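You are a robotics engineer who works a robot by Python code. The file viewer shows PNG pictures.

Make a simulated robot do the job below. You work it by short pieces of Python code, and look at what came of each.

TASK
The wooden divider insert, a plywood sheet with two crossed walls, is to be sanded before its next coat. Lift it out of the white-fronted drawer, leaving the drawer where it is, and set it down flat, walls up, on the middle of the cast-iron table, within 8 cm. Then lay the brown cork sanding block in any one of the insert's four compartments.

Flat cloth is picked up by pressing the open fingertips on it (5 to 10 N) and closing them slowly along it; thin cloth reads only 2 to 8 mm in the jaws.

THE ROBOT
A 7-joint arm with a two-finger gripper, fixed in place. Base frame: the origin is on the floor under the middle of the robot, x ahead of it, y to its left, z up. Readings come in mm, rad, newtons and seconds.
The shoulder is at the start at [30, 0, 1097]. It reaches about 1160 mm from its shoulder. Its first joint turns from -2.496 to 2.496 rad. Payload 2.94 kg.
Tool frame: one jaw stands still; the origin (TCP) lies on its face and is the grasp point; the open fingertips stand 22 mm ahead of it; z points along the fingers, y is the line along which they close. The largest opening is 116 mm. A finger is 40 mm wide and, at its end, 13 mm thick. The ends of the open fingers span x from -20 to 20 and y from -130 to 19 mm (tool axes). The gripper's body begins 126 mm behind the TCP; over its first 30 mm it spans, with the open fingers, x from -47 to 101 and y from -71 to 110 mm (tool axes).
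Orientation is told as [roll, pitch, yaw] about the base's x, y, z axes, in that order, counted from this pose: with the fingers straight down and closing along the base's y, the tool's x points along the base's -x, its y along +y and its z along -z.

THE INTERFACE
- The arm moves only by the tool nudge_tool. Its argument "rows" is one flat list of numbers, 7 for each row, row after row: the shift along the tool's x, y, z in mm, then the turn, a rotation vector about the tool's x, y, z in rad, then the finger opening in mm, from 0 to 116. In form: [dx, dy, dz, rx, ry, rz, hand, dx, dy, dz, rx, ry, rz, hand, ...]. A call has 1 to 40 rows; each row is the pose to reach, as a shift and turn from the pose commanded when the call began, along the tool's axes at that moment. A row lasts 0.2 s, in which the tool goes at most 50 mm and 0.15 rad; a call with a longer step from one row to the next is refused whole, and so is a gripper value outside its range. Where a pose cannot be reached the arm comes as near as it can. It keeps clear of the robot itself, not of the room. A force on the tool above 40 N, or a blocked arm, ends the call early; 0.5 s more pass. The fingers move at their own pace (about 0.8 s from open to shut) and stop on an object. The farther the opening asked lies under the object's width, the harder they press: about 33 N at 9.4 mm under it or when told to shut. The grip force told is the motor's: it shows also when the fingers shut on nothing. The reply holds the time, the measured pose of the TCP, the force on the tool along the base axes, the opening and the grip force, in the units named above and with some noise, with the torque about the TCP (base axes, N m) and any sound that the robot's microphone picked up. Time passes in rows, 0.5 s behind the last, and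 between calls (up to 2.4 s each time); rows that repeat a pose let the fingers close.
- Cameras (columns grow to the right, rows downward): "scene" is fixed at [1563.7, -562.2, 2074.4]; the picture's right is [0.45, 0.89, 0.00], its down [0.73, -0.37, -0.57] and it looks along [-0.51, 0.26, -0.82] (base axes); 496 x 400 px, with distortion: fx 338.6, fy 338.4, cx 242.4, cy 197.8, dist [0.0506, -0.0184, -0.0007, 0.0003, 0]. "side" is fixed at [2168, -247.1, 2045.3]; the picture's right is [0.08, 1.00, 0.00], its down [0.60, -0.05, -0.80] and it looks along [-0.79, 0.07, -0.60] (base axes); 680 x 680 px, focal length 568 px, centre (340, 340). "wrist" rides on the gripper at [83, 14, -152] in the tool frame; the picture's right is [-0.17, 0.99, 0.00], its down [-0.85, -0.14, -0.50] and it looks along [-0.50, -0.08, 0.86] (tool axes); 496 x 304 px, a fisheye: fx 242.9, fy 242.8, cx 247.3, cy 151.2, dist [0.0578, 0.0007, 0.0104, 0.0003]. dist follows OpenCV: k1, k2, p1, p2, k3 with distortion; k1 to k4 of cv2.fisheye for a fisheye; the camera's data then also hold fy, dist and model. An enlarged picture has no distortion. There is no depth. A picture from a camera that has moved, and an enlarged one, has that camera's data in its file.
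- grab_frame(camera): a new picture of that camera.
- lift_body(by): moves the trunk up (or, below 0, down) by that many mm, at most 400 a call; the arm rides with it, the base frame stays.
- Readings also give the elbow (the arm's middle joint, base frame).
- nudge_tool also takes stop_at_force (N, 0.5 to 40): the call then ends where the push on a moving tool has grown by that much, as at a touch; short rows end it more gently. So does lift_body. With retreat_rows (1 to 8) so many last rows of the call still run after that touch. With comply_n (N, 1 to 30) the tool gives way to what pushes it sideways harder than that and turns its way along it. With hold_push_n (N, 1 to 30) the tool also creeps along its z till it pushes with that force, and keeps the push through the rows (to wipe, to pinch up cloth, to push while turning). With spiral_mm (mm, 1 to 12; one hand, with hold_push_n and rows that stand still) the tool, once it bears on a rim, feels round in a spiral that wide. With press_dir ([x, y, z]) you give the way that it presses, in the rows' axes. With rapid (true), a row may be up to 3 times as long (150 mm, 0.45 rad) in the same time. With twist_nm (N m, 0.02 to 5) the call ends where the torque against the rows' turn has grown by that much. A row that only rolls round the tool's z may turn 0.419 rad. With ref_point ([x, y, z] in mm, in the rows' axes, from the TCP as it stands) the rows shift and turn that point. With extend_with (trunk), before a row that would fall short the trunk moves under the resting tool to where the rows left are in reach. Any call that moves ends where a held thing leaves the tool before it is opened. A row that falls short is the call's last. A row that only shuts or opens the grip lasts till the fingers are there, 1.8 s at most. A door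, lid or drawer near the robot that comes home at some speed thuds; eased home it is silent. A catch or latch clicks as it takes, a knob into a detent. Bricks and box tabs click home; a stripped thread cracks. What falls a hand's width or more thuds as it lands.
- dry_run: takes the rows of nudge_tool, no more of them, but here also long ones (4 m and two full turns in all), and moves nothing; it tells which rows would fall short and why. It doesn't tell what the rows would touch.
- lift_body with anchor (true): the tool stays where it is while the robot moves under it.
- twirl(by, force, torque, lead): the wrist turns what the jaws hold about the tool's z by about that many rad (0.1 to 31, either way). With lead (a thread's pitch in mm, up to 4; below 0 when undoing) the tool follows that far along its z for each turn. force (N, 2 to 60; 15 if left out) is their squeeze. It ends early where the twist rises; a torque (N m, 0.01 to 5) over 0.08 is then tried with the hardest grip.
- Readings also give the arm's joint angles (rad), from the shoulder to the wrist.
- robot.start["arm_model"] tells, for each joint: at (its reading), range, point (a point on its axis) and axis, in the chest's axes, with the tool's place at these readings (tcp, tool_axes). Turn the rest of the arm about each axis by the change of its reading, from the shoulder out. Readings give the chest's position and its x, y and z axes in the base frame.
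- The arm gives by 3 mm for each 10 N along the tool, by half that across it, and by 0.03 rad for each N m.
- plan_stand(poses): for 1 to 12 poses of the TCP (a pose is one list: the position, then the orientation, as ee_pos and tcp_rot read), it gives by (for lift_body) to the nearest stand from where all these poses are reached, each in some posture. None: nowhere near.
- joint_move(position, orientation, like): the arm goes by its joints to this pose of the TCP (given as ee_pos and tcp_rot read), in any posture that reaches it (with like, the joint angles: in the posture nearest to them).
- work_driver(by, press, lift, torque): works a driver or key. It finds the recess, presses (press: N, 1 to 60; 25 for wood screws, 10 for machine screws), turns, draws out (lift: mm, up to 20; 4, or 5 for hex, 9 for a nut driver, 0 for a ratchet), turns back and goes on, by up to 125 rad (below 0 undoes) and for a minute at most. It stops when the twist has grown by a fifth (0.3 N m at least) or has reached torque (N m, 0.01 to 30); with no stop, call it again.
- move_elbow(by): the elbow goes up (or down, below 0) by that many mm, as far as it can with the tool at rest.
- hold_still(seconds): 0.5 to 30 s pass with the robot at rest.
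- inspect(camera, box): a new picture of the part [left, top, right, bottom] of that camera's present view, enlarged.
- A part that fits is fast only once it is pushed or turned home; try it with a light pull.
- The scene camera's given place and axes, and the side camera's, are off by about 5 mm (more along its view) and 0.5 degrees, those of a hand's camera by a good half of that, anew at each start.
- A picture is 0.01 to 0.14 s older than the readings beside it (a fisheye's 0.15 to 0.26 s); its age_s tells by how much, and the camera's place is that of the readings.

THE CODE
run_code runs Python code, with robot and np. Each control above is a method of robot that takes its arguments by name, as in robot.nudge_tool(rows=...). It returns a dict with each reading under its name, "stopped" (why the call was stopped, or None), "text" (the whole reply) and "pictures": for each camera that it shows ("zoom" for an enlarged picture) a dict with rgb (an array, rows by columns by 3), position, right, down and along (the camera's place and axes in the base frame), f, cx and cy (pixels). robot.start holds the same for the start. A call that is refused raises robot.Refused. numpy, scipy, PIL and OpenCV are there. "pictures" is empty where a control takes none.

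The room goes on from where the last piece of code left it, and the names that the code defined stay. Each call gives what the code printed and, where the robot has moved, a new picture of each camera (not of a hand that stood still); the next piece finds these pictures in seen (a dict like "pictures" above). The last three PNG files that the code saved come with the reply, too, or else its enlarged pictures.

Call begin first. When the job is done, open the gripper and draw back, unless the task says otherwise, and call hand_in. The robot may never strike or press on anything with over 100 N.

Request:
begin()

```text
The code runs in /workdir/runs/start0.
time: 0.0
ee_pos: [389.8, 301.8, 1231.9]
tcp_rot: [-0.003, 0.0, -0.001]
contact_force: [0.4, -0.6, 0.2]
wrist_torque: [0.05, 0.04, 0.0]
finger_gap: 116.1
grip_force: 0.1
joint angles: [-0.784, 0.106, 0.068, 0.346, -0.131, 0.48, 0.757]
elbow: [231.0, 155.0, 1615.0]
trunk travel left (down, up): [-275.0, 215.0]
chest position: [2.6, 1.2, 1180.7]
chest axes: [[1.0, 0.0, -0.0012], [0.0, 1.0, -0.001], [0.0012, 0.001, 1.0]]
at 0 s; pictures: scene, wrist, side
```

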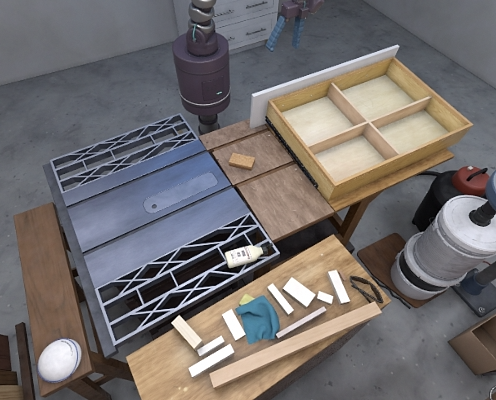

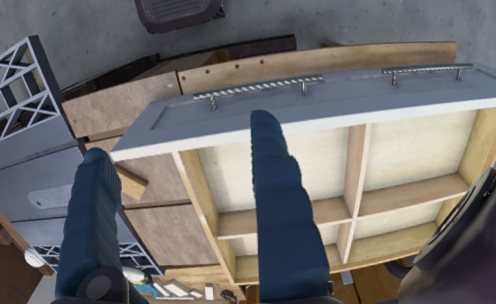

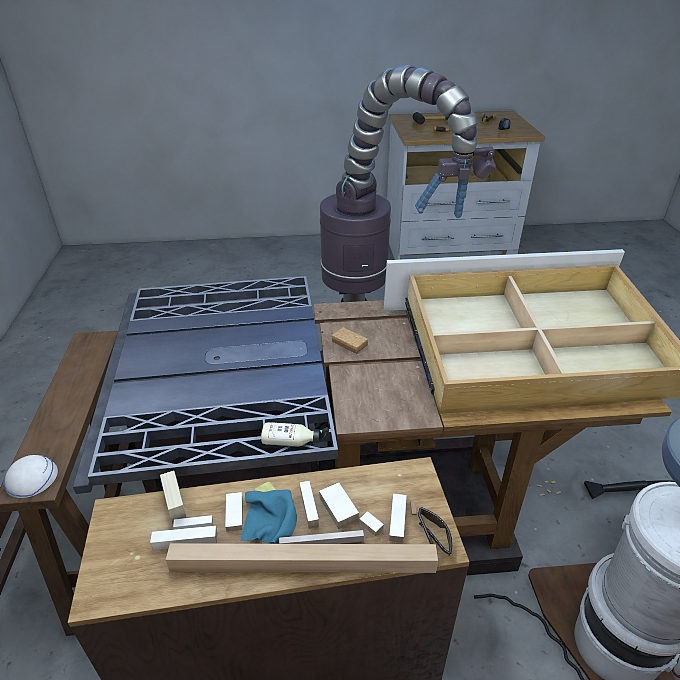

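```python
import json
print(robot.start.keys())
for k,v in robot.start.items():
    if k!='pictures': print(k, v)
for c,p in robot.start['pictures'].items():
    print(c,{k:(v if k!='rgb' else v.shape) for k,v in p.items()})
r1=robot.inspect(camera='side',box=[380,230,680,450])
r2=robot.inspect(camera='scene',box=[240,30,490,230])
r3=robot.inspect(camera='side',box=[60,250,360,510])
```

```text
dict_keys(['stopped', 'text', 'time', 'ee_pos', 'tcp_rot', 'contact_force', 'wrist_torque', 'finger_gap', 'grip_force', 'joint angles', 'elbow', 'trunk travel left (down, up)', 'chest position', 'chest axes', 'pictures', 'arm_model'])
stopped None
text time: 0.0
ee_pos: [389.8, 301.8, 1231.9]
tcp_rot: [-0.003, 0.0, -0.001]
contact_force: [0.4, -0.6, 0.2]
wrist_torque: [0.05, 0.04, 0.0]
finger_gap: 116.1
grip_force: 0.1
joint angles: [-0.784, 0.106, 0.068, 0.346, -0.131, 0.48, 0.757]
elbow: [231.0, 155.0, 1615.0]
trunk travel left (down, up): [-275.0, 215.0]
chest position: [2.6, 1.2, 1180.7]
chest axes: [[1.0, 0.0, -0.0012], [0.0, 1.0, -0.001], [0.0012, 0.001, 1.0]]
time 0.0
ee_pos [389.8, 301.8, 1231.9]
tcp_rot [-0.003, 0.0, -0.001]
contact_force [0.4, -0.6, 0.2]
wrist_torque [0.05, 0.04, 0.0]
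finger_gap 116.1
grip_force 0.1
joint angles [-0.784, 0.106, 0.068, 0.346, -0.131, 0.48, 0.757]
elbow [231.0, 155.0, 1615.0]
trunk travel left (down, up) [-275.0, 215.0]
chest position [2.6, 1.2, 1180.7]
chest axes [[1.0, 0.0, -0.0012], [0.0, 1.0, -0.001], [0.0012, 0.001, 1.0]]
arm_model {'at': [-0.78365, 0.10559, 0.06824, 0.3461, -0.1309, 0.47962, 0.75835], 'range': [[-2.46091, 2.46091], [-0.41888, 0.64577], [-0.62832, 0.62832], [-0.29671, 0.64577], [-2.86234, 2.86234], [-0.68068, 0.68068], [-3.00197, 3.00197]], 'point': [[28.7, -1.1, -84.0], [43.6, 13.8, 135.5], [76.8, 40.4, 265.0], [230.0, 151.0, 432.8], [279.1, 197.4, 424.0], [386.5, 299.1, 316.6], [386.6, 299.2, 256.6]], 'axis': [[0.0012, 0.001, -1.0], [-2.1177, 2.1249, -0.0004], [1.3469, 1.3422, -0.6201], [-2.678, 2.926, 0.5166], [0.7199, 0.6818, -0.1299], [-2.063, 2.1781, -0.0009], [0.0016, 0.0011, -1.0]], 'slides': [False, False, False, False, False, False, False], 'tcp': [386.9, 299.4, 53.6], 'tool_axes': [[-1.0, 0.0, -0.0016], [0.0, 1.0, 0.0011], [0.0016, 0.0011, -1.0]]}
scene {'position': array([1563.7, -562.2, 2074.4]), 'right': array([0.4539, 0.891 , 0.    ]), 'down': array([ 0.7293, -0.3715, -0.5745]), 'along': array([-0.5119,  0.2608, -0.8185]), 'f': 338.6, 'cx': 242.4, 'cy': 197.8, 'fy': 338.4, 'dist': array([ 0.0506, -0.0184, -0.0007,  0.0003,  0.    ]), 'model': 'radial', 'age_s': 0.086, 'rgb': (400, 496, 3)}
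wrist {'position': array([ 307.5,  315.2, 1384.8]), 'right': array([ 1.663e-01,  9.861e-01, -4.000e-04]), 'down': array([ 0.8525, -0.1436,  0.5027]), 'along': array([ 0.4957, -0.0839, -0.8644]), 'f': 242.9, 'cx': 247.3, 'cy': 151.2, 'fy': 242.8, 'dist': array([0.0578, 0.0007, 0.0104, 0.0003]), 'model': 'fisheye', 'age_s': 0.216, 'rgb': (304, 496, 3)}
side {'position': array([2168. , -247.1, 2045.3]), 'right': array([0.0846, 0.9964, 0.    ]), 'down': array([ 0.6012, -0.051 , -0.7975]), 'along': array([-0.7946,  0.0675, -0.6034]), 'f': 567.8, 'cx': 340.0, 'cy': 340.0, 'age_s': 0.045, 'rgb': (680, 680, 3)}
at 0 s; pictures: 002_zoom.png, 003_zoom.png, 004_zoom.png
```

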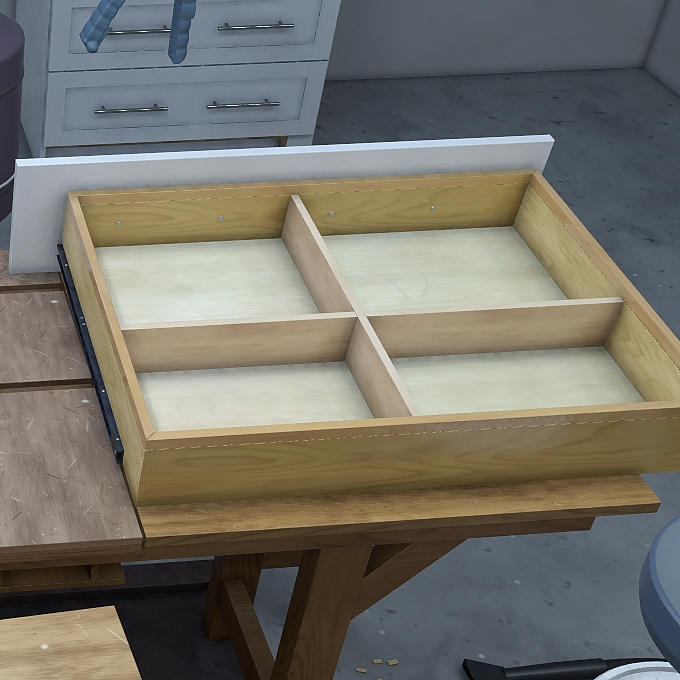

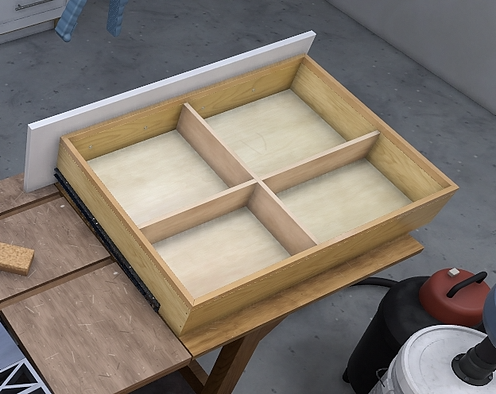

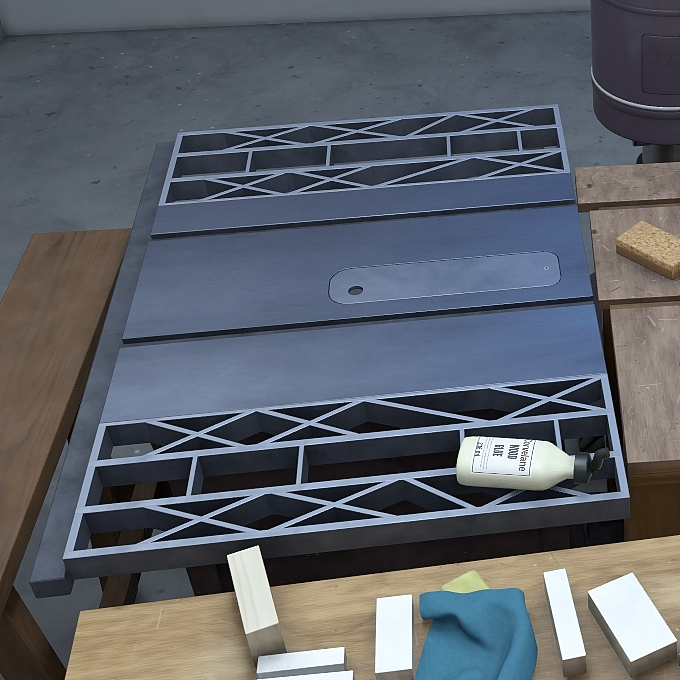

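```python
import cv2
from PIL import Image, ImageDraw
from scipy.spatial.transform import Rotation as Rot
np.set_printoptions(precision=3,suppress=True)
def ray(p,u,v):
    fy=p.get('fy',p['f'])
    K=np.array([[p['f'],0,p['cx']],[0,fy,p['cy']],[0,0,1.]])
    pt=np.array([[[u,v]]],float)
    m=p.get('model')
    if m=='fisheye': xy=cv2.fisheye.undistortPoints(pt,K,np.array(p['dist'],float))[0,0]
    elif m=='radial': xy=cv2.undistortPoints(pt,K,np.array(p['dist'],float))[0,0]
    else: xy=np.array([(u-p['cx'])/p['f'],(v-p['cy'])/fy])
    d=xy[0]*np.array(p['right'])+xy[1]*np.array(p['down'])+np.array(p['along'])
    return np.array(p['position'],float),d/np.linalg.norm(d)
def proj(p,X):
    X=np.atleast_2d(np.array(X,float))-p['position']
    C=np.stack([X@p['right'],X@p['down'],X@p['along']],1)
    fy=p.get('fy',p['f'])
    K=np.array([[p['f'],0,p['cx']],[0,fy,p['cy']],[0,0,1.]])
    m=p.get('model')
    if m=='fisheye': o=cv2.fisheye.projectPoints(C[None],np.zeros(3),np.zeros(3),K,np.array(p['dist'],float))[0][0]
    elif m=='radial': o=cv2.projectPoints(C,np.zeros(3),np.zeros(3),K,np.array(p['dist'],float))[0][:,0]
    else: o=np.stack([C[:,0]/C[:,2]*p['f']+p['cx'],C[:,1]/C[:,2]*fy+p['cy']],1)
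    return o
def onz(p,u,v,z):
    o,d=ray(p,u,v); return o+d*(z-o[2])/d[2]
def tri(*obs):
    A=np.zeros((3,3));b=np.zeros(3);rs=[ray(*o) for o in obs]
    for o,d in rs:
        M=np.eye(3)-np.outer(d,d);A+=M;b+=M@o
    X=np.linalg.solve(A,b)
    return X,[round(float(np.linalg.norm(np.cross(X-o,d))),1) for o,d in rs]
z1=r1['pictures']['zoom'];z2=r2['pictures']['zoom'];z3=r3['pictures']['zoom']
for z in (z1,z2,z3): print({k:(v if k!='rgb' else v.shape) for k,v in z.items()})
pts={'cross':((360,314),(258,180)),'wall -x end':((295,196),(186,103)),'wall +x end':((414,415),(317,244)),
'wall +y':((621,299),(378,133)),'wall -y':((122,327),(141,229)),
'dr near-left outer':((145,442),(192,305)),'dr far-left outer':((68,193),(60,138)),'dr far right':((537,170),(306,54)),
'front top L':((16,160),(28,125)),'front top R':((551,136),(314,31)),'dr bottom near-left':((138,504),(180,337)),'bench corner':((143,537),(193,354)),'bench R':((659,504),(423,247)),
'floor corner':((513,226),(290,88))}
for k,(a,b) in pts.items(): print(k,*tri((z1,*a),(z2,*b)))
r4=robot.inspect(camera='scene',box=[40,100,300,360])
r5=robot.inspect(camera='side',box=[300,290,420,410])
r6=robot.inspect(camera='scene',box=[200,120,290,200])
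```

```text
{'position': array([2168. , -247.1, 2045.3]), 'right': array([0.085, 0.996, 0.   ]), 'down': array([ 0.601, -0.051, -0.797]), 'along': array([-0.795,  0.068, -0.603]), 'f': 1286.9, 'cx': -90.7, 'cy': 340.0, 'age_s': 0.045, 'rgb': (680, 680, 3)}
{'position': array([1563.7, -562.2, 2074.4]), 'right': array([0.454, 0.891, 0.   ]), 'down': array([ 0.729, -0.371, -0.575]), 'along': array([-0.512,  0.261, -0.819]), 'f': 673.6, 'cx': 9.4, 'cy': 330.0, 'age_s': 0.086, 'rgb': (394, 496, 3)}
{'position': array([2168. , -247.1, 2045.3]), 'right': array([0.085, 0.996, 0.   ]), 'down': array([ 0.601, -0.051, -0.797]), 'along': array([-0.795,  0.068, -0.603]), 'f': 1286.9, 'cx': 634.7, 'cy': 249.3, 'age_s': 0.045, 'rgb': (680, 680, 3)}
cross [755.37  510.777 975.521] [2.3, 2.3]
wall -x end [455.151 513.666 991.192] [1.4, 1.4]
wall +x end [973.044 500.23  972.513] [3.8, 3.8]
wall +y [753.216 895.204 974.228] [4.9, 4.9]
wall -y [774.962 164.585 990.499] [0.6, 0.6]
dr near-left outer [989.612 149.847 972.519] [1.2, 1.2]
dr far-left outer [ 441.979  148.418 1006.02 ] [2.8, 2.8]
dr far right [ 448.9    908.267 1013.819] [3.4, 3.4]
front top L [ 427.653   66.032 1062.043] [1.4, 1.4]
front top R [ 434.431  922.709 1067.491] [2.4, 2.4]
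dr bottom near-left [989.056 150.753 860.681] [2.3, 2.3]
bench corner [1037.623  149.712  853.528] [1.6, 1.6]
bench R [1032.266  841.913  846.373] [1.4, 1.4]
floor corner [445.926 901.362 907.411] [2.7, 2.7]
at 0 s; pictures: 005_zoom.png, 006_zoom.png, 007_zoom.png
```

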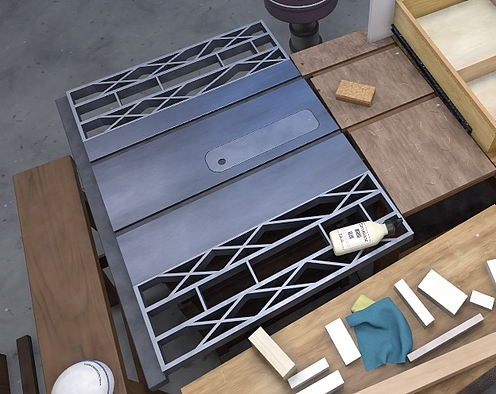

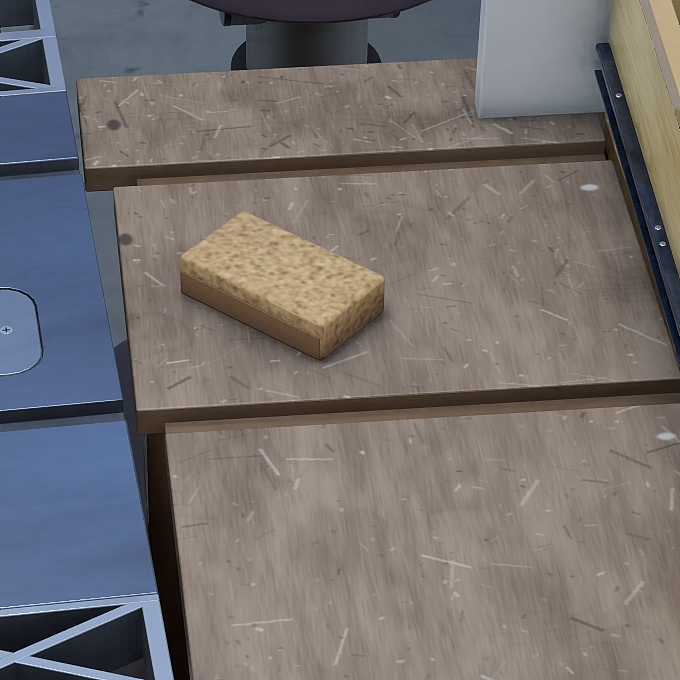

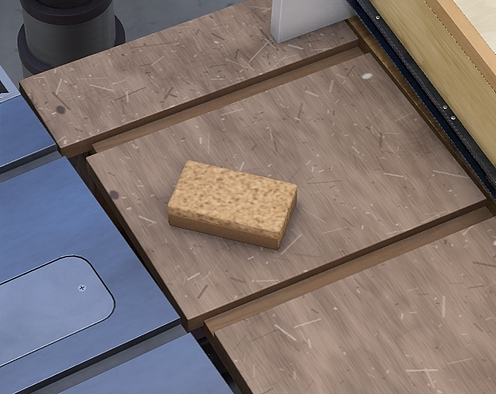

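```python
z4=r4['pictures']['zoom'];z5=r5['pictures']['zoom'];z6=r6['pictures']['zoom']
pts={'T far-left':((179,132),(67,92)),'T far-right':((557,104),(262,20)),'T near-right':((629,497),(413,233)),'T near-left':((64,558),(163,371)),'hole':((356,290),(222,161)),'bottle base':((460,462),(334,243)),'bottle tip':((605,455),(392,220))}
for k,(a,b) in pts.items(): print(k,*tri((z3,*a),(z4,*b)))
pts={'b1':((243,211),(187,160)),'b2':((384,277),(297,185)),'b3':((323,326),(280,233)),'b4':((181,257),(168,206)),'b3 bottom':((322,360),(279,249)),'spot':((590,187),(367,76)),'spot2':((114,124),(60,110)),'spot3':((126,239),(114,195)),'screw':((6,329),(82,288))}
for k,(a,b) in pts.items(): print(k,*tri((z5,*a),(z6,*b)))
```

```text
T far-left [ 199.78  -877.397  856.378] [2.1, 2.1]
T far-right [ 168.762 -218.247  860.859] [1.8, 1.8]
T near-right [1106.016 -164.881  860.75 ] [1.4, 1.4]
T near-left [1143.676 -824.54   861.18 ] [1.5, 1.5]
hole [ 667.011 -531.281  856.248] [0.8, 0.8]
bottle base [1052.007 -365.372  886.097] [2.3, 2.3]
bottle tip [1052.614 -194.479  876.12 ] [6.6, 6.6]
b1 [ 557.486 -101.162  876.667] [1.4, 1.4]
b2 [636.502 -23.051 879.759] [1.4, 1.4]
b3 [681.858 -65.162 880.065] [1.8, 1.8]
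b4 [ 602.31  -143.03   876.988] [1.5, 1.5]
b3 bottom [679.389 -64.586 853.009] [1.2, 1.2]
spot [513.887 125.648 849.864] [1.9, 1.9]
spot2 [ 412.288 -173.996  847.008] [2.0, 2.0]
spot3 [ 542.923 -173.671  848.784] [1.7, 1.7]
screw [ 643.005 -251.333  860.239] [1.5, 1.5]
at 0 s; pictures: none, as the robot has not moved
```

```python
R0=np.diag([-1.,1,-1])
def Rof(rpy): return Rot.from_euler('xyz',rpy).as_matrix()@R0
def rpyof(R): return Rot.from_matrix(R@R0.T).as_euler('xyz')
class S: pass
st=S(); st.p=np.array(robot.start['ee_pos']); st.R=Rof(robot.start['tcp_rot']); st.g=116; st.last=robot.start
def show(r):
    print({k:r.get(k) for k in ('time','ee_pos','tcp_rot','contact_force','wrist_torque','finger_gap','grip_force','stopped')})
    t=r['text'].split('\n')
    known=('time','ee_pos','tcp_rot','contact_force','wrist_torque','finger_gap','grip_force','joint angles','elbow','trunk travel','chest')
    for l in t:
        if not l.startswith(known): print('   >',l)
def mkrows(p,rpy=None,g=None,step=25,astep=0.08,hold=0,ease=False):
    R=st.R if rpy is None else Rof(rpy)
    g=st.g if g is None else g
    d=st.R.T@(np.array(p,float)-st.p); rv=Rot.from_matrix(st.R.T@R).as_rotvec()
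    n=max(1,int(np.ceil(max(np.linalg.norm(d)/step,np.linalg.norm(rv)/astep)*(1.57 if ease else 1))))
    rows=[]
    for i in range(1,n+1):
        s=i/n
        if ease: s=(1-np.cos(np.pi*s))/2
        rows+=[*(d*s),*(rv*s),g]
    rows+=rows[-7:]*hold
    return [float(x) for x in rows],R,g
def sync(r):
    st.p=np.array(r['ee_pos']); st.R=Rof(r['tcp_rot']); st.last=r
def go(p,rpy=None,g=None,step=25,astep=0.08,hold=0,ease=False,**kw):
    rows,R,g=mkrows(p,rpy,g,step,astep,hold,ease)
    r=robot.nudge_tool(rows=rows,**kw)
    st.g=g; st.last=r
    if r['stopped']: sync(r)
    else: st.p=np.array(p,float); st.R=R
    show(r); return r
def dry(p,rpy=None):
    rows,_,_=mkrows(p,rpy,step=45,astep=0.14)
    print(robot.dry_run(rows=rows)['text'])
print(robot.plan_stand(poses=[[720,516,940,0,0,0],[720,516,1200,0,0,0],[700,0,1200,0,0,0],[654,-521,1200,0,0,0],[654,-521,910,0,0,0],[620,-83,865,0,0,0.78]])['text'])
dry([620,520,1250],[0,0,0])
r=go([620,520,1250],[0,0,0],hold=2)
print(r['text'])
```

```text
by: None
would fall short: row 5, 6, 7, 8 (row 5: joint 6 at its end (1 is at the shoulder); short by 28.0 mm and 0.0 rad; no clear posture reaches the last pose from here; it does with the tool turned by [0.367, -0.367, 0.0] rad about the base axes; with extend_with the robot looks for a place from which the rows are in reach)
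{'time': 2.9, 'ee_pos': [512.6, 418.3, 1243.0], 'tcp_rot': [-0.003, 0.002, -0.001], 'contact_force': [-0.4, 0.0, 0.2], 'wrist_torque': [-0.03, -0.01, 0.01], 'finger_gap': 116.1, 'grip_force': 0.1, 'stopped': None}
   > out of reach, approached as far as the arm can: row 8 (row 8: joint 6 at its end (1 is at the shoulder); short by 24.0 mm and 0.0 rad)
   > joints allow a turn about the tool's z of: [2.269, -3.665]
time: 2.9
ee_pos: [512.6, 418.3, 1243.0]
tcp_rot: [-0.003, 0.002, -0.001]
contact_force: [-0.4, 0.0, 0.2]
wrist_torque: [-0.03, -0.01, 0.01]
finger_gap: 116.1
grip_force: 0.1
joint angles: [-0.747, 0.33, 0.019, 0.026, -0.024, 0.682, 0.703]
elbow: [340.0, 271.3, 1517.4]
out of reach, approached as far as the arm can: row 8 (row 8: joint 6 at its end (1 is at the shoulder); short by 24.0 mm and 0.0 rad)
joints allow a turn about the tool's z of: [2.269, -3.665]
trunk travel left (down, up): [-275.0, 215.0]
chest position: [1.8, 1.4, 1180.8]
chest axes: [[1.0, -0.0001, -0.0017], [0.0001, 1.0, -0.0017], [0.0017, 0.0017, 1.0]]
at 3 s; pictures: scene, wrist, side
```

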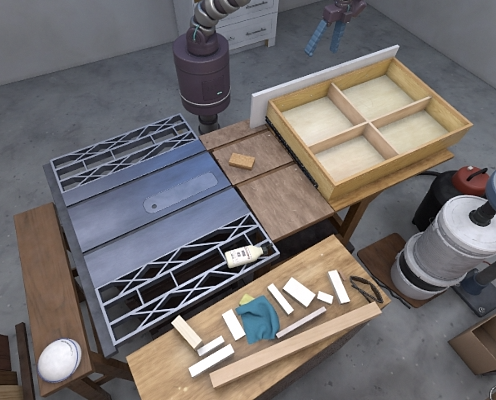

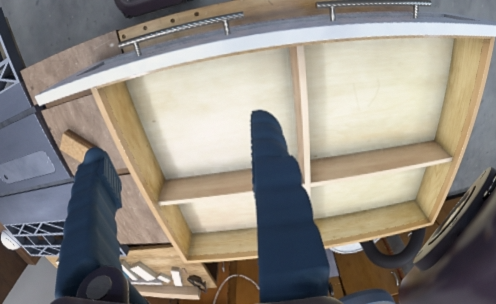

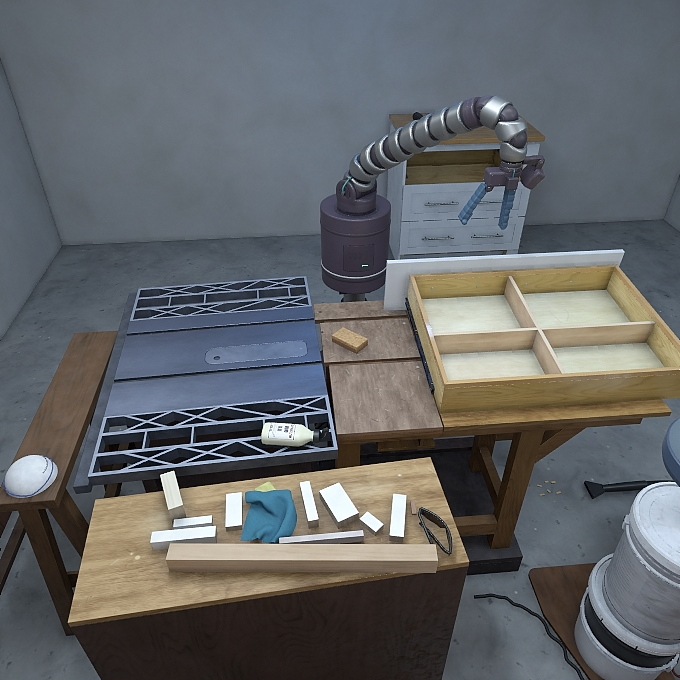

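```python
sync(r)
wA=seen['wrist']
def ps(*poses):
    o=robot.plan_stand(poses=[list(map(float,p)) for p in poses]); return o.get('by')
o=robot.plan_stand(poses=[[720,516,940,0,0,0]]);print(o)
for z in (920,950,1000,1050,1100,1150,1200,1250):
    print(z,[(rad,ps([30+rad*0.8,rad*0.6,z,0,0,0])) for rad in (700,750,800,830,860,890,920)])
```

```text
{'stopped': None, 'text': 'by: None', 'by': None, 'pictures': {}}
920 [(700, 0.0), (750, None), (800, None), (830, None), (860, None), (890, None), (920, None)]
950 [(700, 0.0), (750, None), (800, None), (830, None), (860, None), (890, None), (920, None)]
1000 [(700, 0.0), (750, None), (800, None), (830, None), (860, None), (890, None), (920, None)]
1050 [(700, 100.0), (750, None), (800, None), (830, None), (860, None), (890, None), (920, None)]
1100 [(700, 100.0), (750, None), (800, None), (830, None), (860, None), (890, None), (920, None)]
1150 [(700, 200.0), (750, None), (800, None), (830, None), (860, None), (890, None), (920, None)]
1200 [(700, 200.0), (750, None), (800, None), (830, None), (860, None), (890, None), (920, None)]
1250 [(700, 200.0), (750, None), (800, None), (830, None), (860, None), (890, None), (920, None)]
at 3 s; pictures: scene, wrist, side
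```

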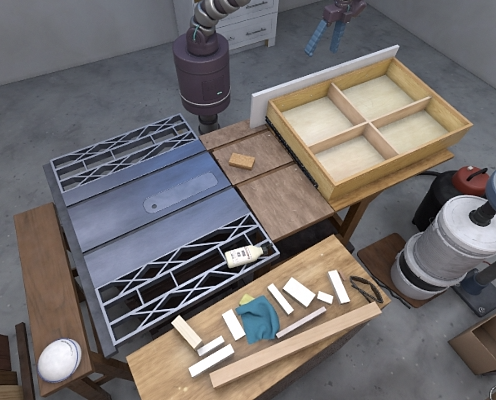

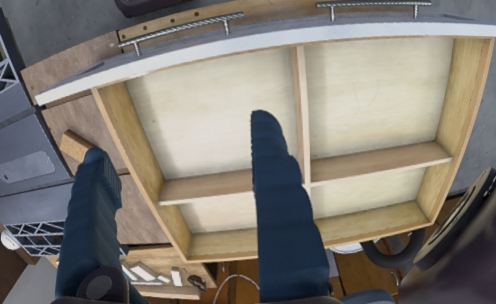

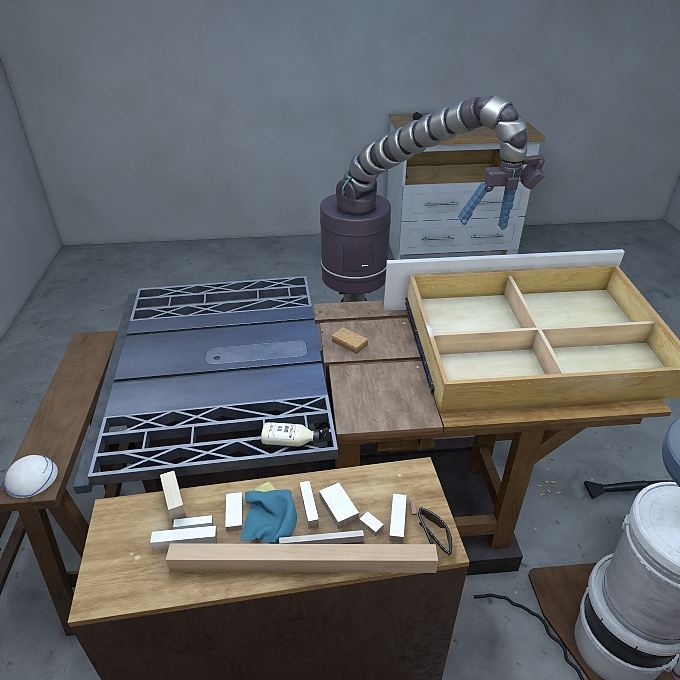

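```python
def poseR(p,R): return [*p,*rpyof(R)]
def Rx(a): return Rot.from_rotvec([a,0,0]).as_matrix()
def Ry(a): return Rot.from_rotvec([0,a,0]).as_matrix()
def Rz(a): return Rot.from_rotvec([0,0,a]).as_matrix()
D=np.pi/180
for name,P in (('pick',[720,516,945]),('pick high',[720,516,1150]),('place',[654,-521,915])):
    for flip in (0,np.pi):
        print(name,'x-wall flip',round(flip),[(t,ps(poseR(P,Ry(-t*D)@Rz(flip)@R0))) for t in (15,20,25,30,35,40,45,50,60)])
for flip in (np.pi/2,-np.pi/2):
    print('y-wall',round(flip),[(t,ps(poseR([755,470,945],Rx(t*D)@Rz(flip)@R0))) for t in (20,30,40,50,60)])
```

```text
pick x-wall flip 0 [(15, None), (20, None), (25, None), (30, None), (35, 0.0), (40, 0.0), (45, 0.0), (50, 0.0), (60, 0.0)]
pick x-wall flip 3 [(15, None), (20, None), (25, None), (30, None), (35, 0.0), (40, 0.0), (45, 0.0), (50, 0.0), (60, 0.0)]
pick high x-wall flip 0 [(15, None), (20, None), (25, None), (30, None), (35, 200.0), (40, 200.0), (45, 200.0), (50, 100.0), (60, 0.0)]
pick high x-wall flip 3 [(15, None), (20, None), (25, None), (30, None), (35, 200.0), (40, 200.0), (45, 200.0), (50, 200.0), (60, 0.0)]
place x-wall flip 0 [(15, None), (20, None), (25, 0.0), (30, 0.0), (35, 0.0), (40, 0.0), (45, 0.0), (50, 0.0), (60, 0.0)]
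place x-wall flip 3 [(15, None), (20, None), (25, 0.0), (30, 0.0), (35, 0.0), (40, 0.0), (45, 0.0), (50, 0.0), (60, 0.0)]
y-wall 2 [(20, None), (30, None), (40, None), (50, None), (60, None)]
y-wall -2 [(20, None), (30, None), (40, None), (50, None), (60, None)]
at 3 s; pictures: scene, wrist, side
```

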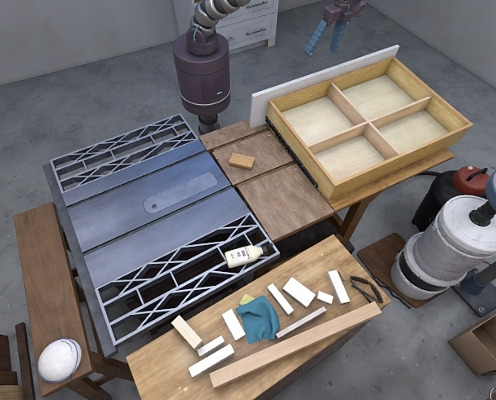

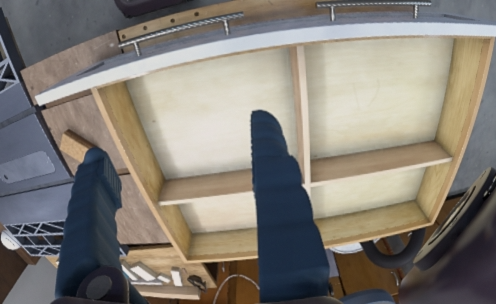

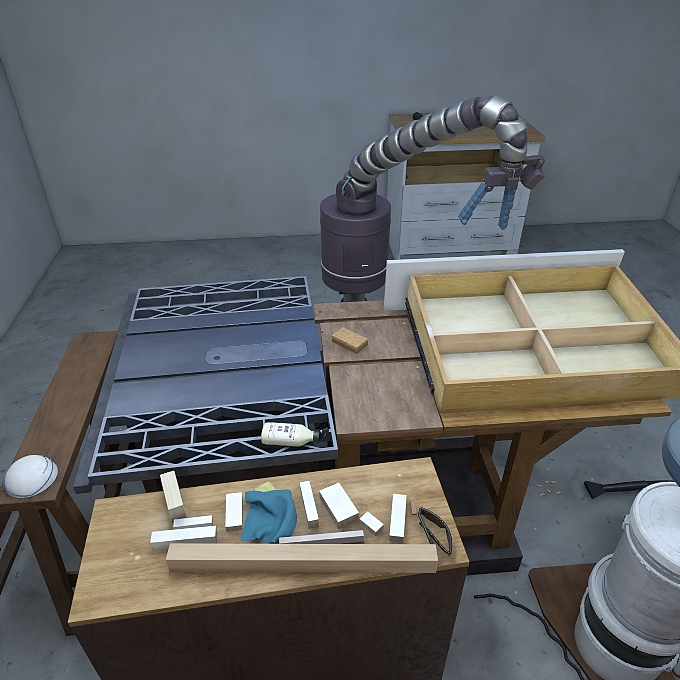

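```python
def dryseq(seq,g=40):
    rows=[]
    for p,R in seq:
        rows+=[*(st.R.T@(np.array(p,float)-st.p)),*Rot.from_matrix(st.R.T@R).as_rotvec(),g]
    o=robot.dry_run(rows=[float(x) for x in rows]); return o['text']
for t in (35,38,42,46):
  for flip in (0,1,-1):
    Rg=Ry(-t*D)@Rz(flip*np.pi)@R0
    seq=[]
    if flip: seq+=[([500,400,1200],Rz(flip*np.pi/2)@R0),([500,400,1200],Rz(flip*3.1)@R0)]
    else: seq+=[([500,400,1200],R0)]*2
    seq+=[([600,450,1100],Rg),([718,516,1020],Rg),([718,516,945],Rg),([718,516,990],Rg),([710,250,990],Rg),([700,0,990],Rg),([680,-250,990],Rg),([654,-521,990],Rg),([654,-521,915],Rg)]
    print(t,flip,dryseq(seq))
```

```text
35 0 every row is in reach
35 1 would fall short: row 3, 4, 5, 6, 7, 8 (row 3: joint 7 at its end (1 is at the shoulder); short by 16.0 mm and 0.698 rad; another posture of the arm reaches the last pose; with extend_with the robot looks for a place from which the rows are in reach)
35 -1 would fall short: row 2, 3, 4, 5, 6, 7, 8, 9, 10, 11 (row 2: joint 6, 7 at its end (1 is at the shoulder); short by 2.0 mm and 0.541 rad; another posture of the arm reaches the last pose; with extend_with the robot looks for a place from which the rows are in reach)
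38 0 every row is in reach
38 1 every row is in reach
38 -1 would fall short: row 2, 3, 4, 5, 6, 7, 8, 9, 10, 11 (row 2: joint 6, 7 at its end (1 is at the shoulder); short by 2.0 mm and 0.541 rad; another posture of the arm reaches the last pose; with extend_with the robot looks for a place from which the rows are in reach)
42 0 every row is in reach
42 1 every row is in reach
42 -1 would fall short: row 2, 3, 4, 5, 6, 7, 8, 9, 10, 11 (row 2: joint 6, 7 at its end (1 is at the shoulder); short by 2.0 mm and 0.541 rad; another posture of the arm reaches the last pose; with extend_with the robot looks for a place from which the rows are in reach)
46 0 every row is in reach
46 1 every row is in reach
46 -1 would fall short: row 2, 3, 4, 5, 6, 7, 8, 9, 10, 11 (row 2: joint 6, 7 at its end (1 is at the shoulder); short by 2.0 mm and 0.541 rad; another posture of the arm reaches the last pose; with extend_with the robot looks for a place from which the rows are in reach)
at 3 s; pictures: scene, wrist, side
```

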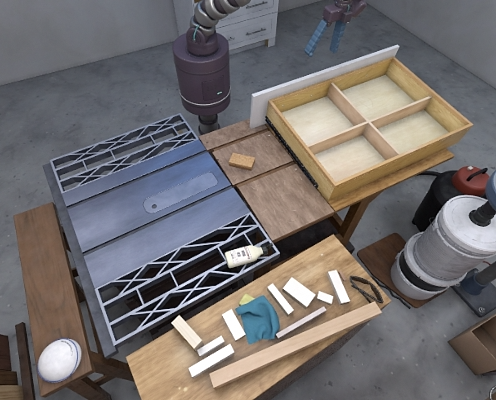

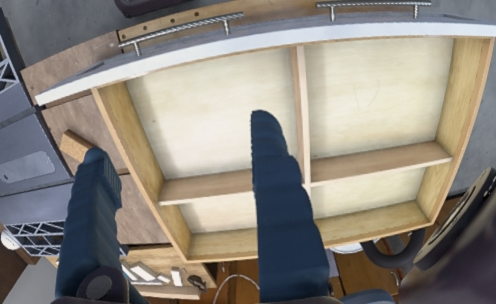

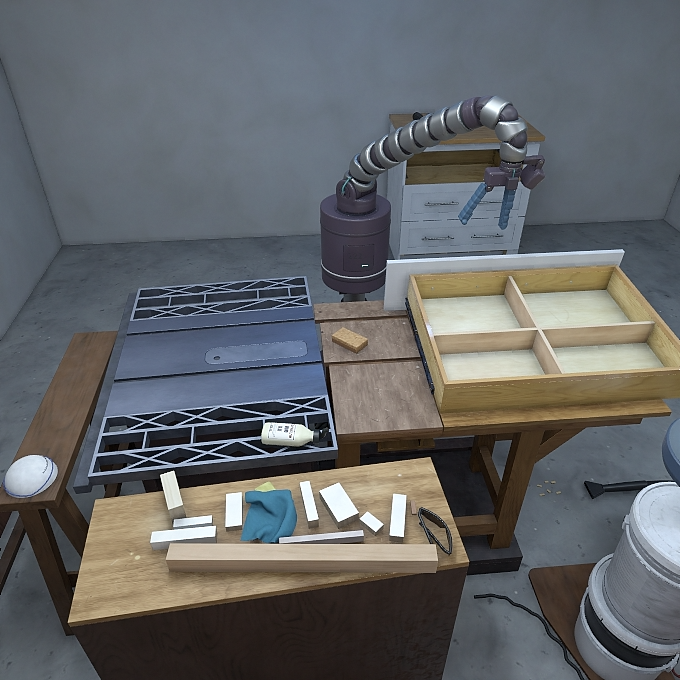

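```python
def goR(p,R,**kw): return go(p,rpyof(R),**kw)
r=goR([490,400,1230],Rz(np.pi/2)@R0,astep=0.12,hold=3); 
wB=robot.grab_frame(camera='wrist')['pictures']['wrist']
r=goR([490,400,1230],Rz(3.1)@R0,astep=0.12)
Rg=Ry(-40*D)@Rz(np.pi)@R0
print(dryseq([([620,440,1220],Rg)]))
r=goR([620,440,1220],Rg,hold=3); print(r['text'])
Image.fromarray(wB['rgb']).resize((992,608),Image.LANCZOS).save('wB.png')
```

```text
{'time': 6.4, 'ee_pos': [489.1, 401.3, 1230.6], 'tcp_rot': [0.001, -0.005, 1.572], 'contact_force': [-0.9, -0.1, 0.2], 'wrist_torque': [-0.01, -0.02, -0.01], 'finger_gap': 116.1, 'grip_force': 0.1, 'stopped': None}
   > mean force: [-0.11, 0.26, 0.14]
   > joints allow a turn about the tool's z of: [3.84, -2.094]
{'time': 10.1, 'ee_pos': [491.0, 399.4, 1231.3], 'tcp_rot': [-0.006, -0.001, 3.102], 'contact_force': [0.4, 0.8, -1.0], 'wrist_torque': [0.01, 0.0, -0.01], 'finger_gap': 116.1, 'grip_force': 0.0, 'stopped': None}
   > joints allow a turn about the tool's z of: [5.411, -0.698]
every row is in reach
{'time': 13.6, 'ee_pos': [619.8, 440.1, 1223.0], 'tcp_rot': [-0.006, 0.697, 3.142], 'contact_force': [0.1, -1.1, 0.7], 'wrist_torque': [0.0, 0.02, -0.01], 'finger_gap': 116.1, 'grip_force': 0.2, 'stopped': None}
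   > mean force: [0.18, 0.15, -0.18]
   > joints allow a turn about the tool's z of: [5.061, -0.873]
time: 13.6
ee_pos: [619.8, 440.1, 1223.0]
tcp_rot: [-0.006, 0.697, 3.142]
contact_force: [0.1, -1.1, 0.7]
mean force: [0.18, 0.15, -0.18]
wrist_torque: [0.0, 0.02, -0.01]
finger_gap: 116.1
grip_force: 0.2
joint angles: [-0.346, 0.229, -0.37, 0.215, -0.019, 0.339, -2.142]
elbow: [256.4, 287.9, 1507.0]
joints allow a turn about the tool's z of: [5.061, -0.873]
trunk travel left (down, up): [-275.0, 215.0]
chest position: [1.7, 1.3, 1185.6]
chest axes: [[1.0, 0.0, -0.0015], [0.0, 1.0, -0.0016], [0.0015, 0.0016, 1.0]]
at 14 s; pictures: scene, wrist, side, wB.png
```

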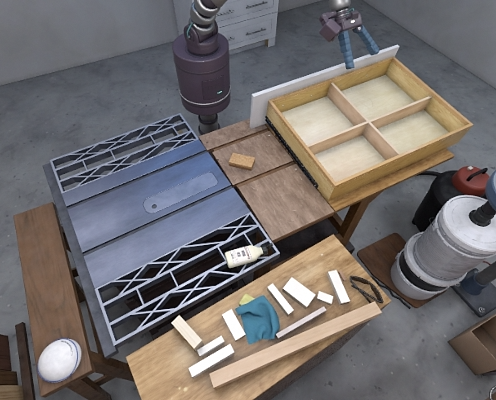

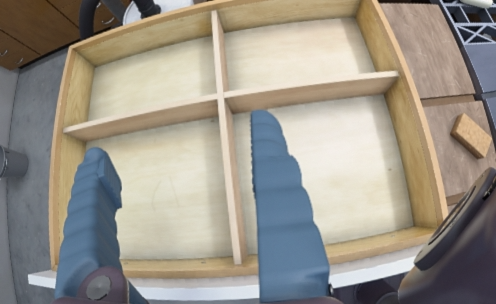

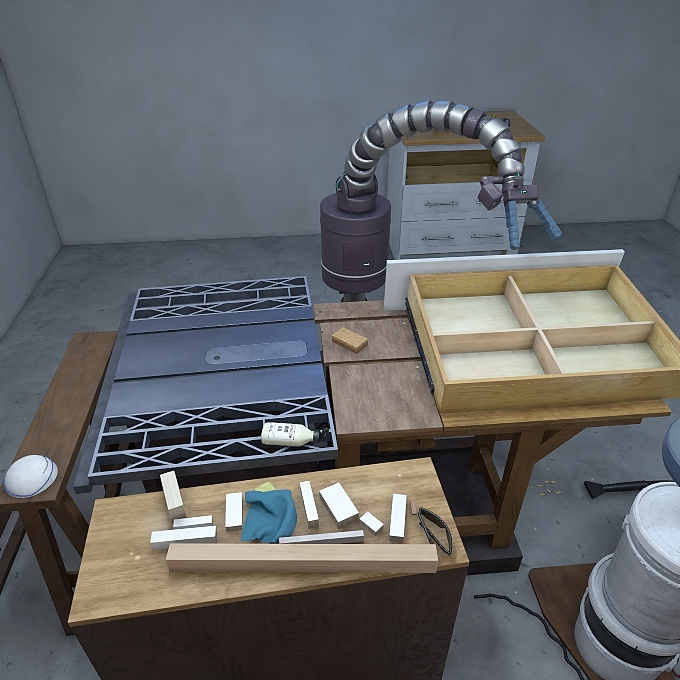

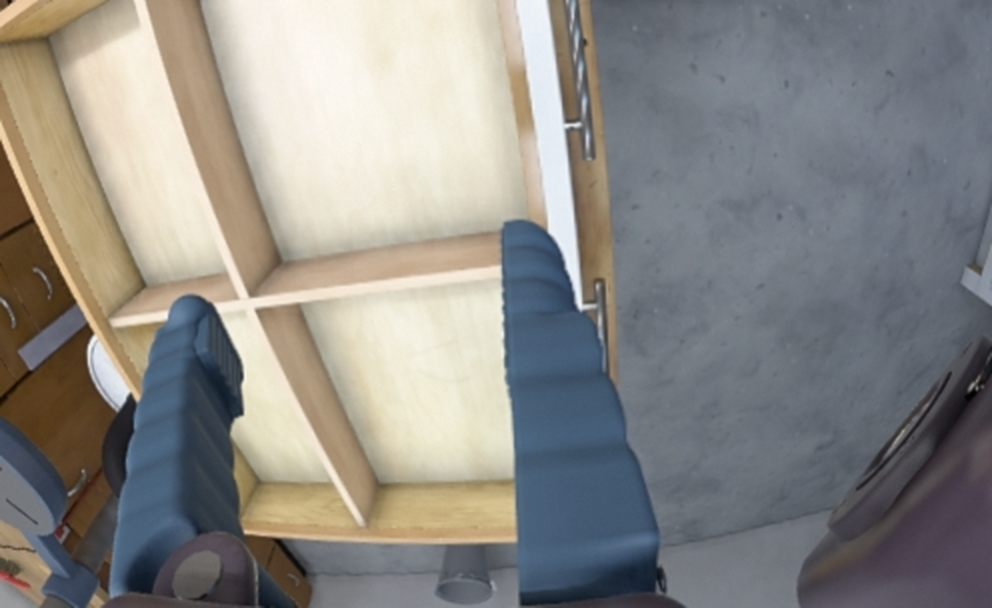

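```python
def up(p,name,s=3,box=None):
    im=Image.fromarray(p['rgb'])
    if box: im=im.crop(box)
    im.resize((im.width*s,im.height*s),Image.BICUBIC).save(name)
wC=robot.grab_frame(camera='wrist')['pictures']['wrist']
print(dryseq([([660,530,1130],Rg),([720,380,1130],Rg)]))
r=goR([660,530,1130],Rg,hold=4)
wD=robot.grab_frame(camera='wrist')['pictures']['wrist']
r=goR([720,380,1130],Rg,hold=4)
wE=robot.grab_frame(camera='wrist')['pictures']['wrist']
up(wC,'wC.png');up(wD,'wD.png');up(wE,'wE.png')
```

```text
every row is in reach
{'time': 15.7, 'ee_pos': [659.5, 531.1, 1130.9], 'tcp_rot': [-0.004, 0.697, 3.142], 'contact_force': [0.0, -0.1, 0.4], 'wrist_torque': [0.02, 0.03, 0.02], 'finger_gap': 116.1, 'grip_force': 0.1, 'stopped': None}
   > mean force: [0.57, 0.11, 0.29]
   > joints allow a turn about the tool's z of: [5.411, -0.873]
{'time': 18.0, 'ee_pos': [721.9, 382.0, 1130.0], 'tcp_rot': [-0.004, 0.697, 3.142], 'contact_force': [0.4, 0.4, 0.3], 'wrist_torque': [0.02, 0.0, -0.03], 'finger_gap': 116.1, 'grip_force': 0.1, 'stopped': None}
   > mean force: [0.24, -0.52, -0.27]
   > joints allow a turn about the tool's z of: [5.061, -0.873]
at 18 s; pictures: scene, wrist, side, wC.png, wD.png, wE.png
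```

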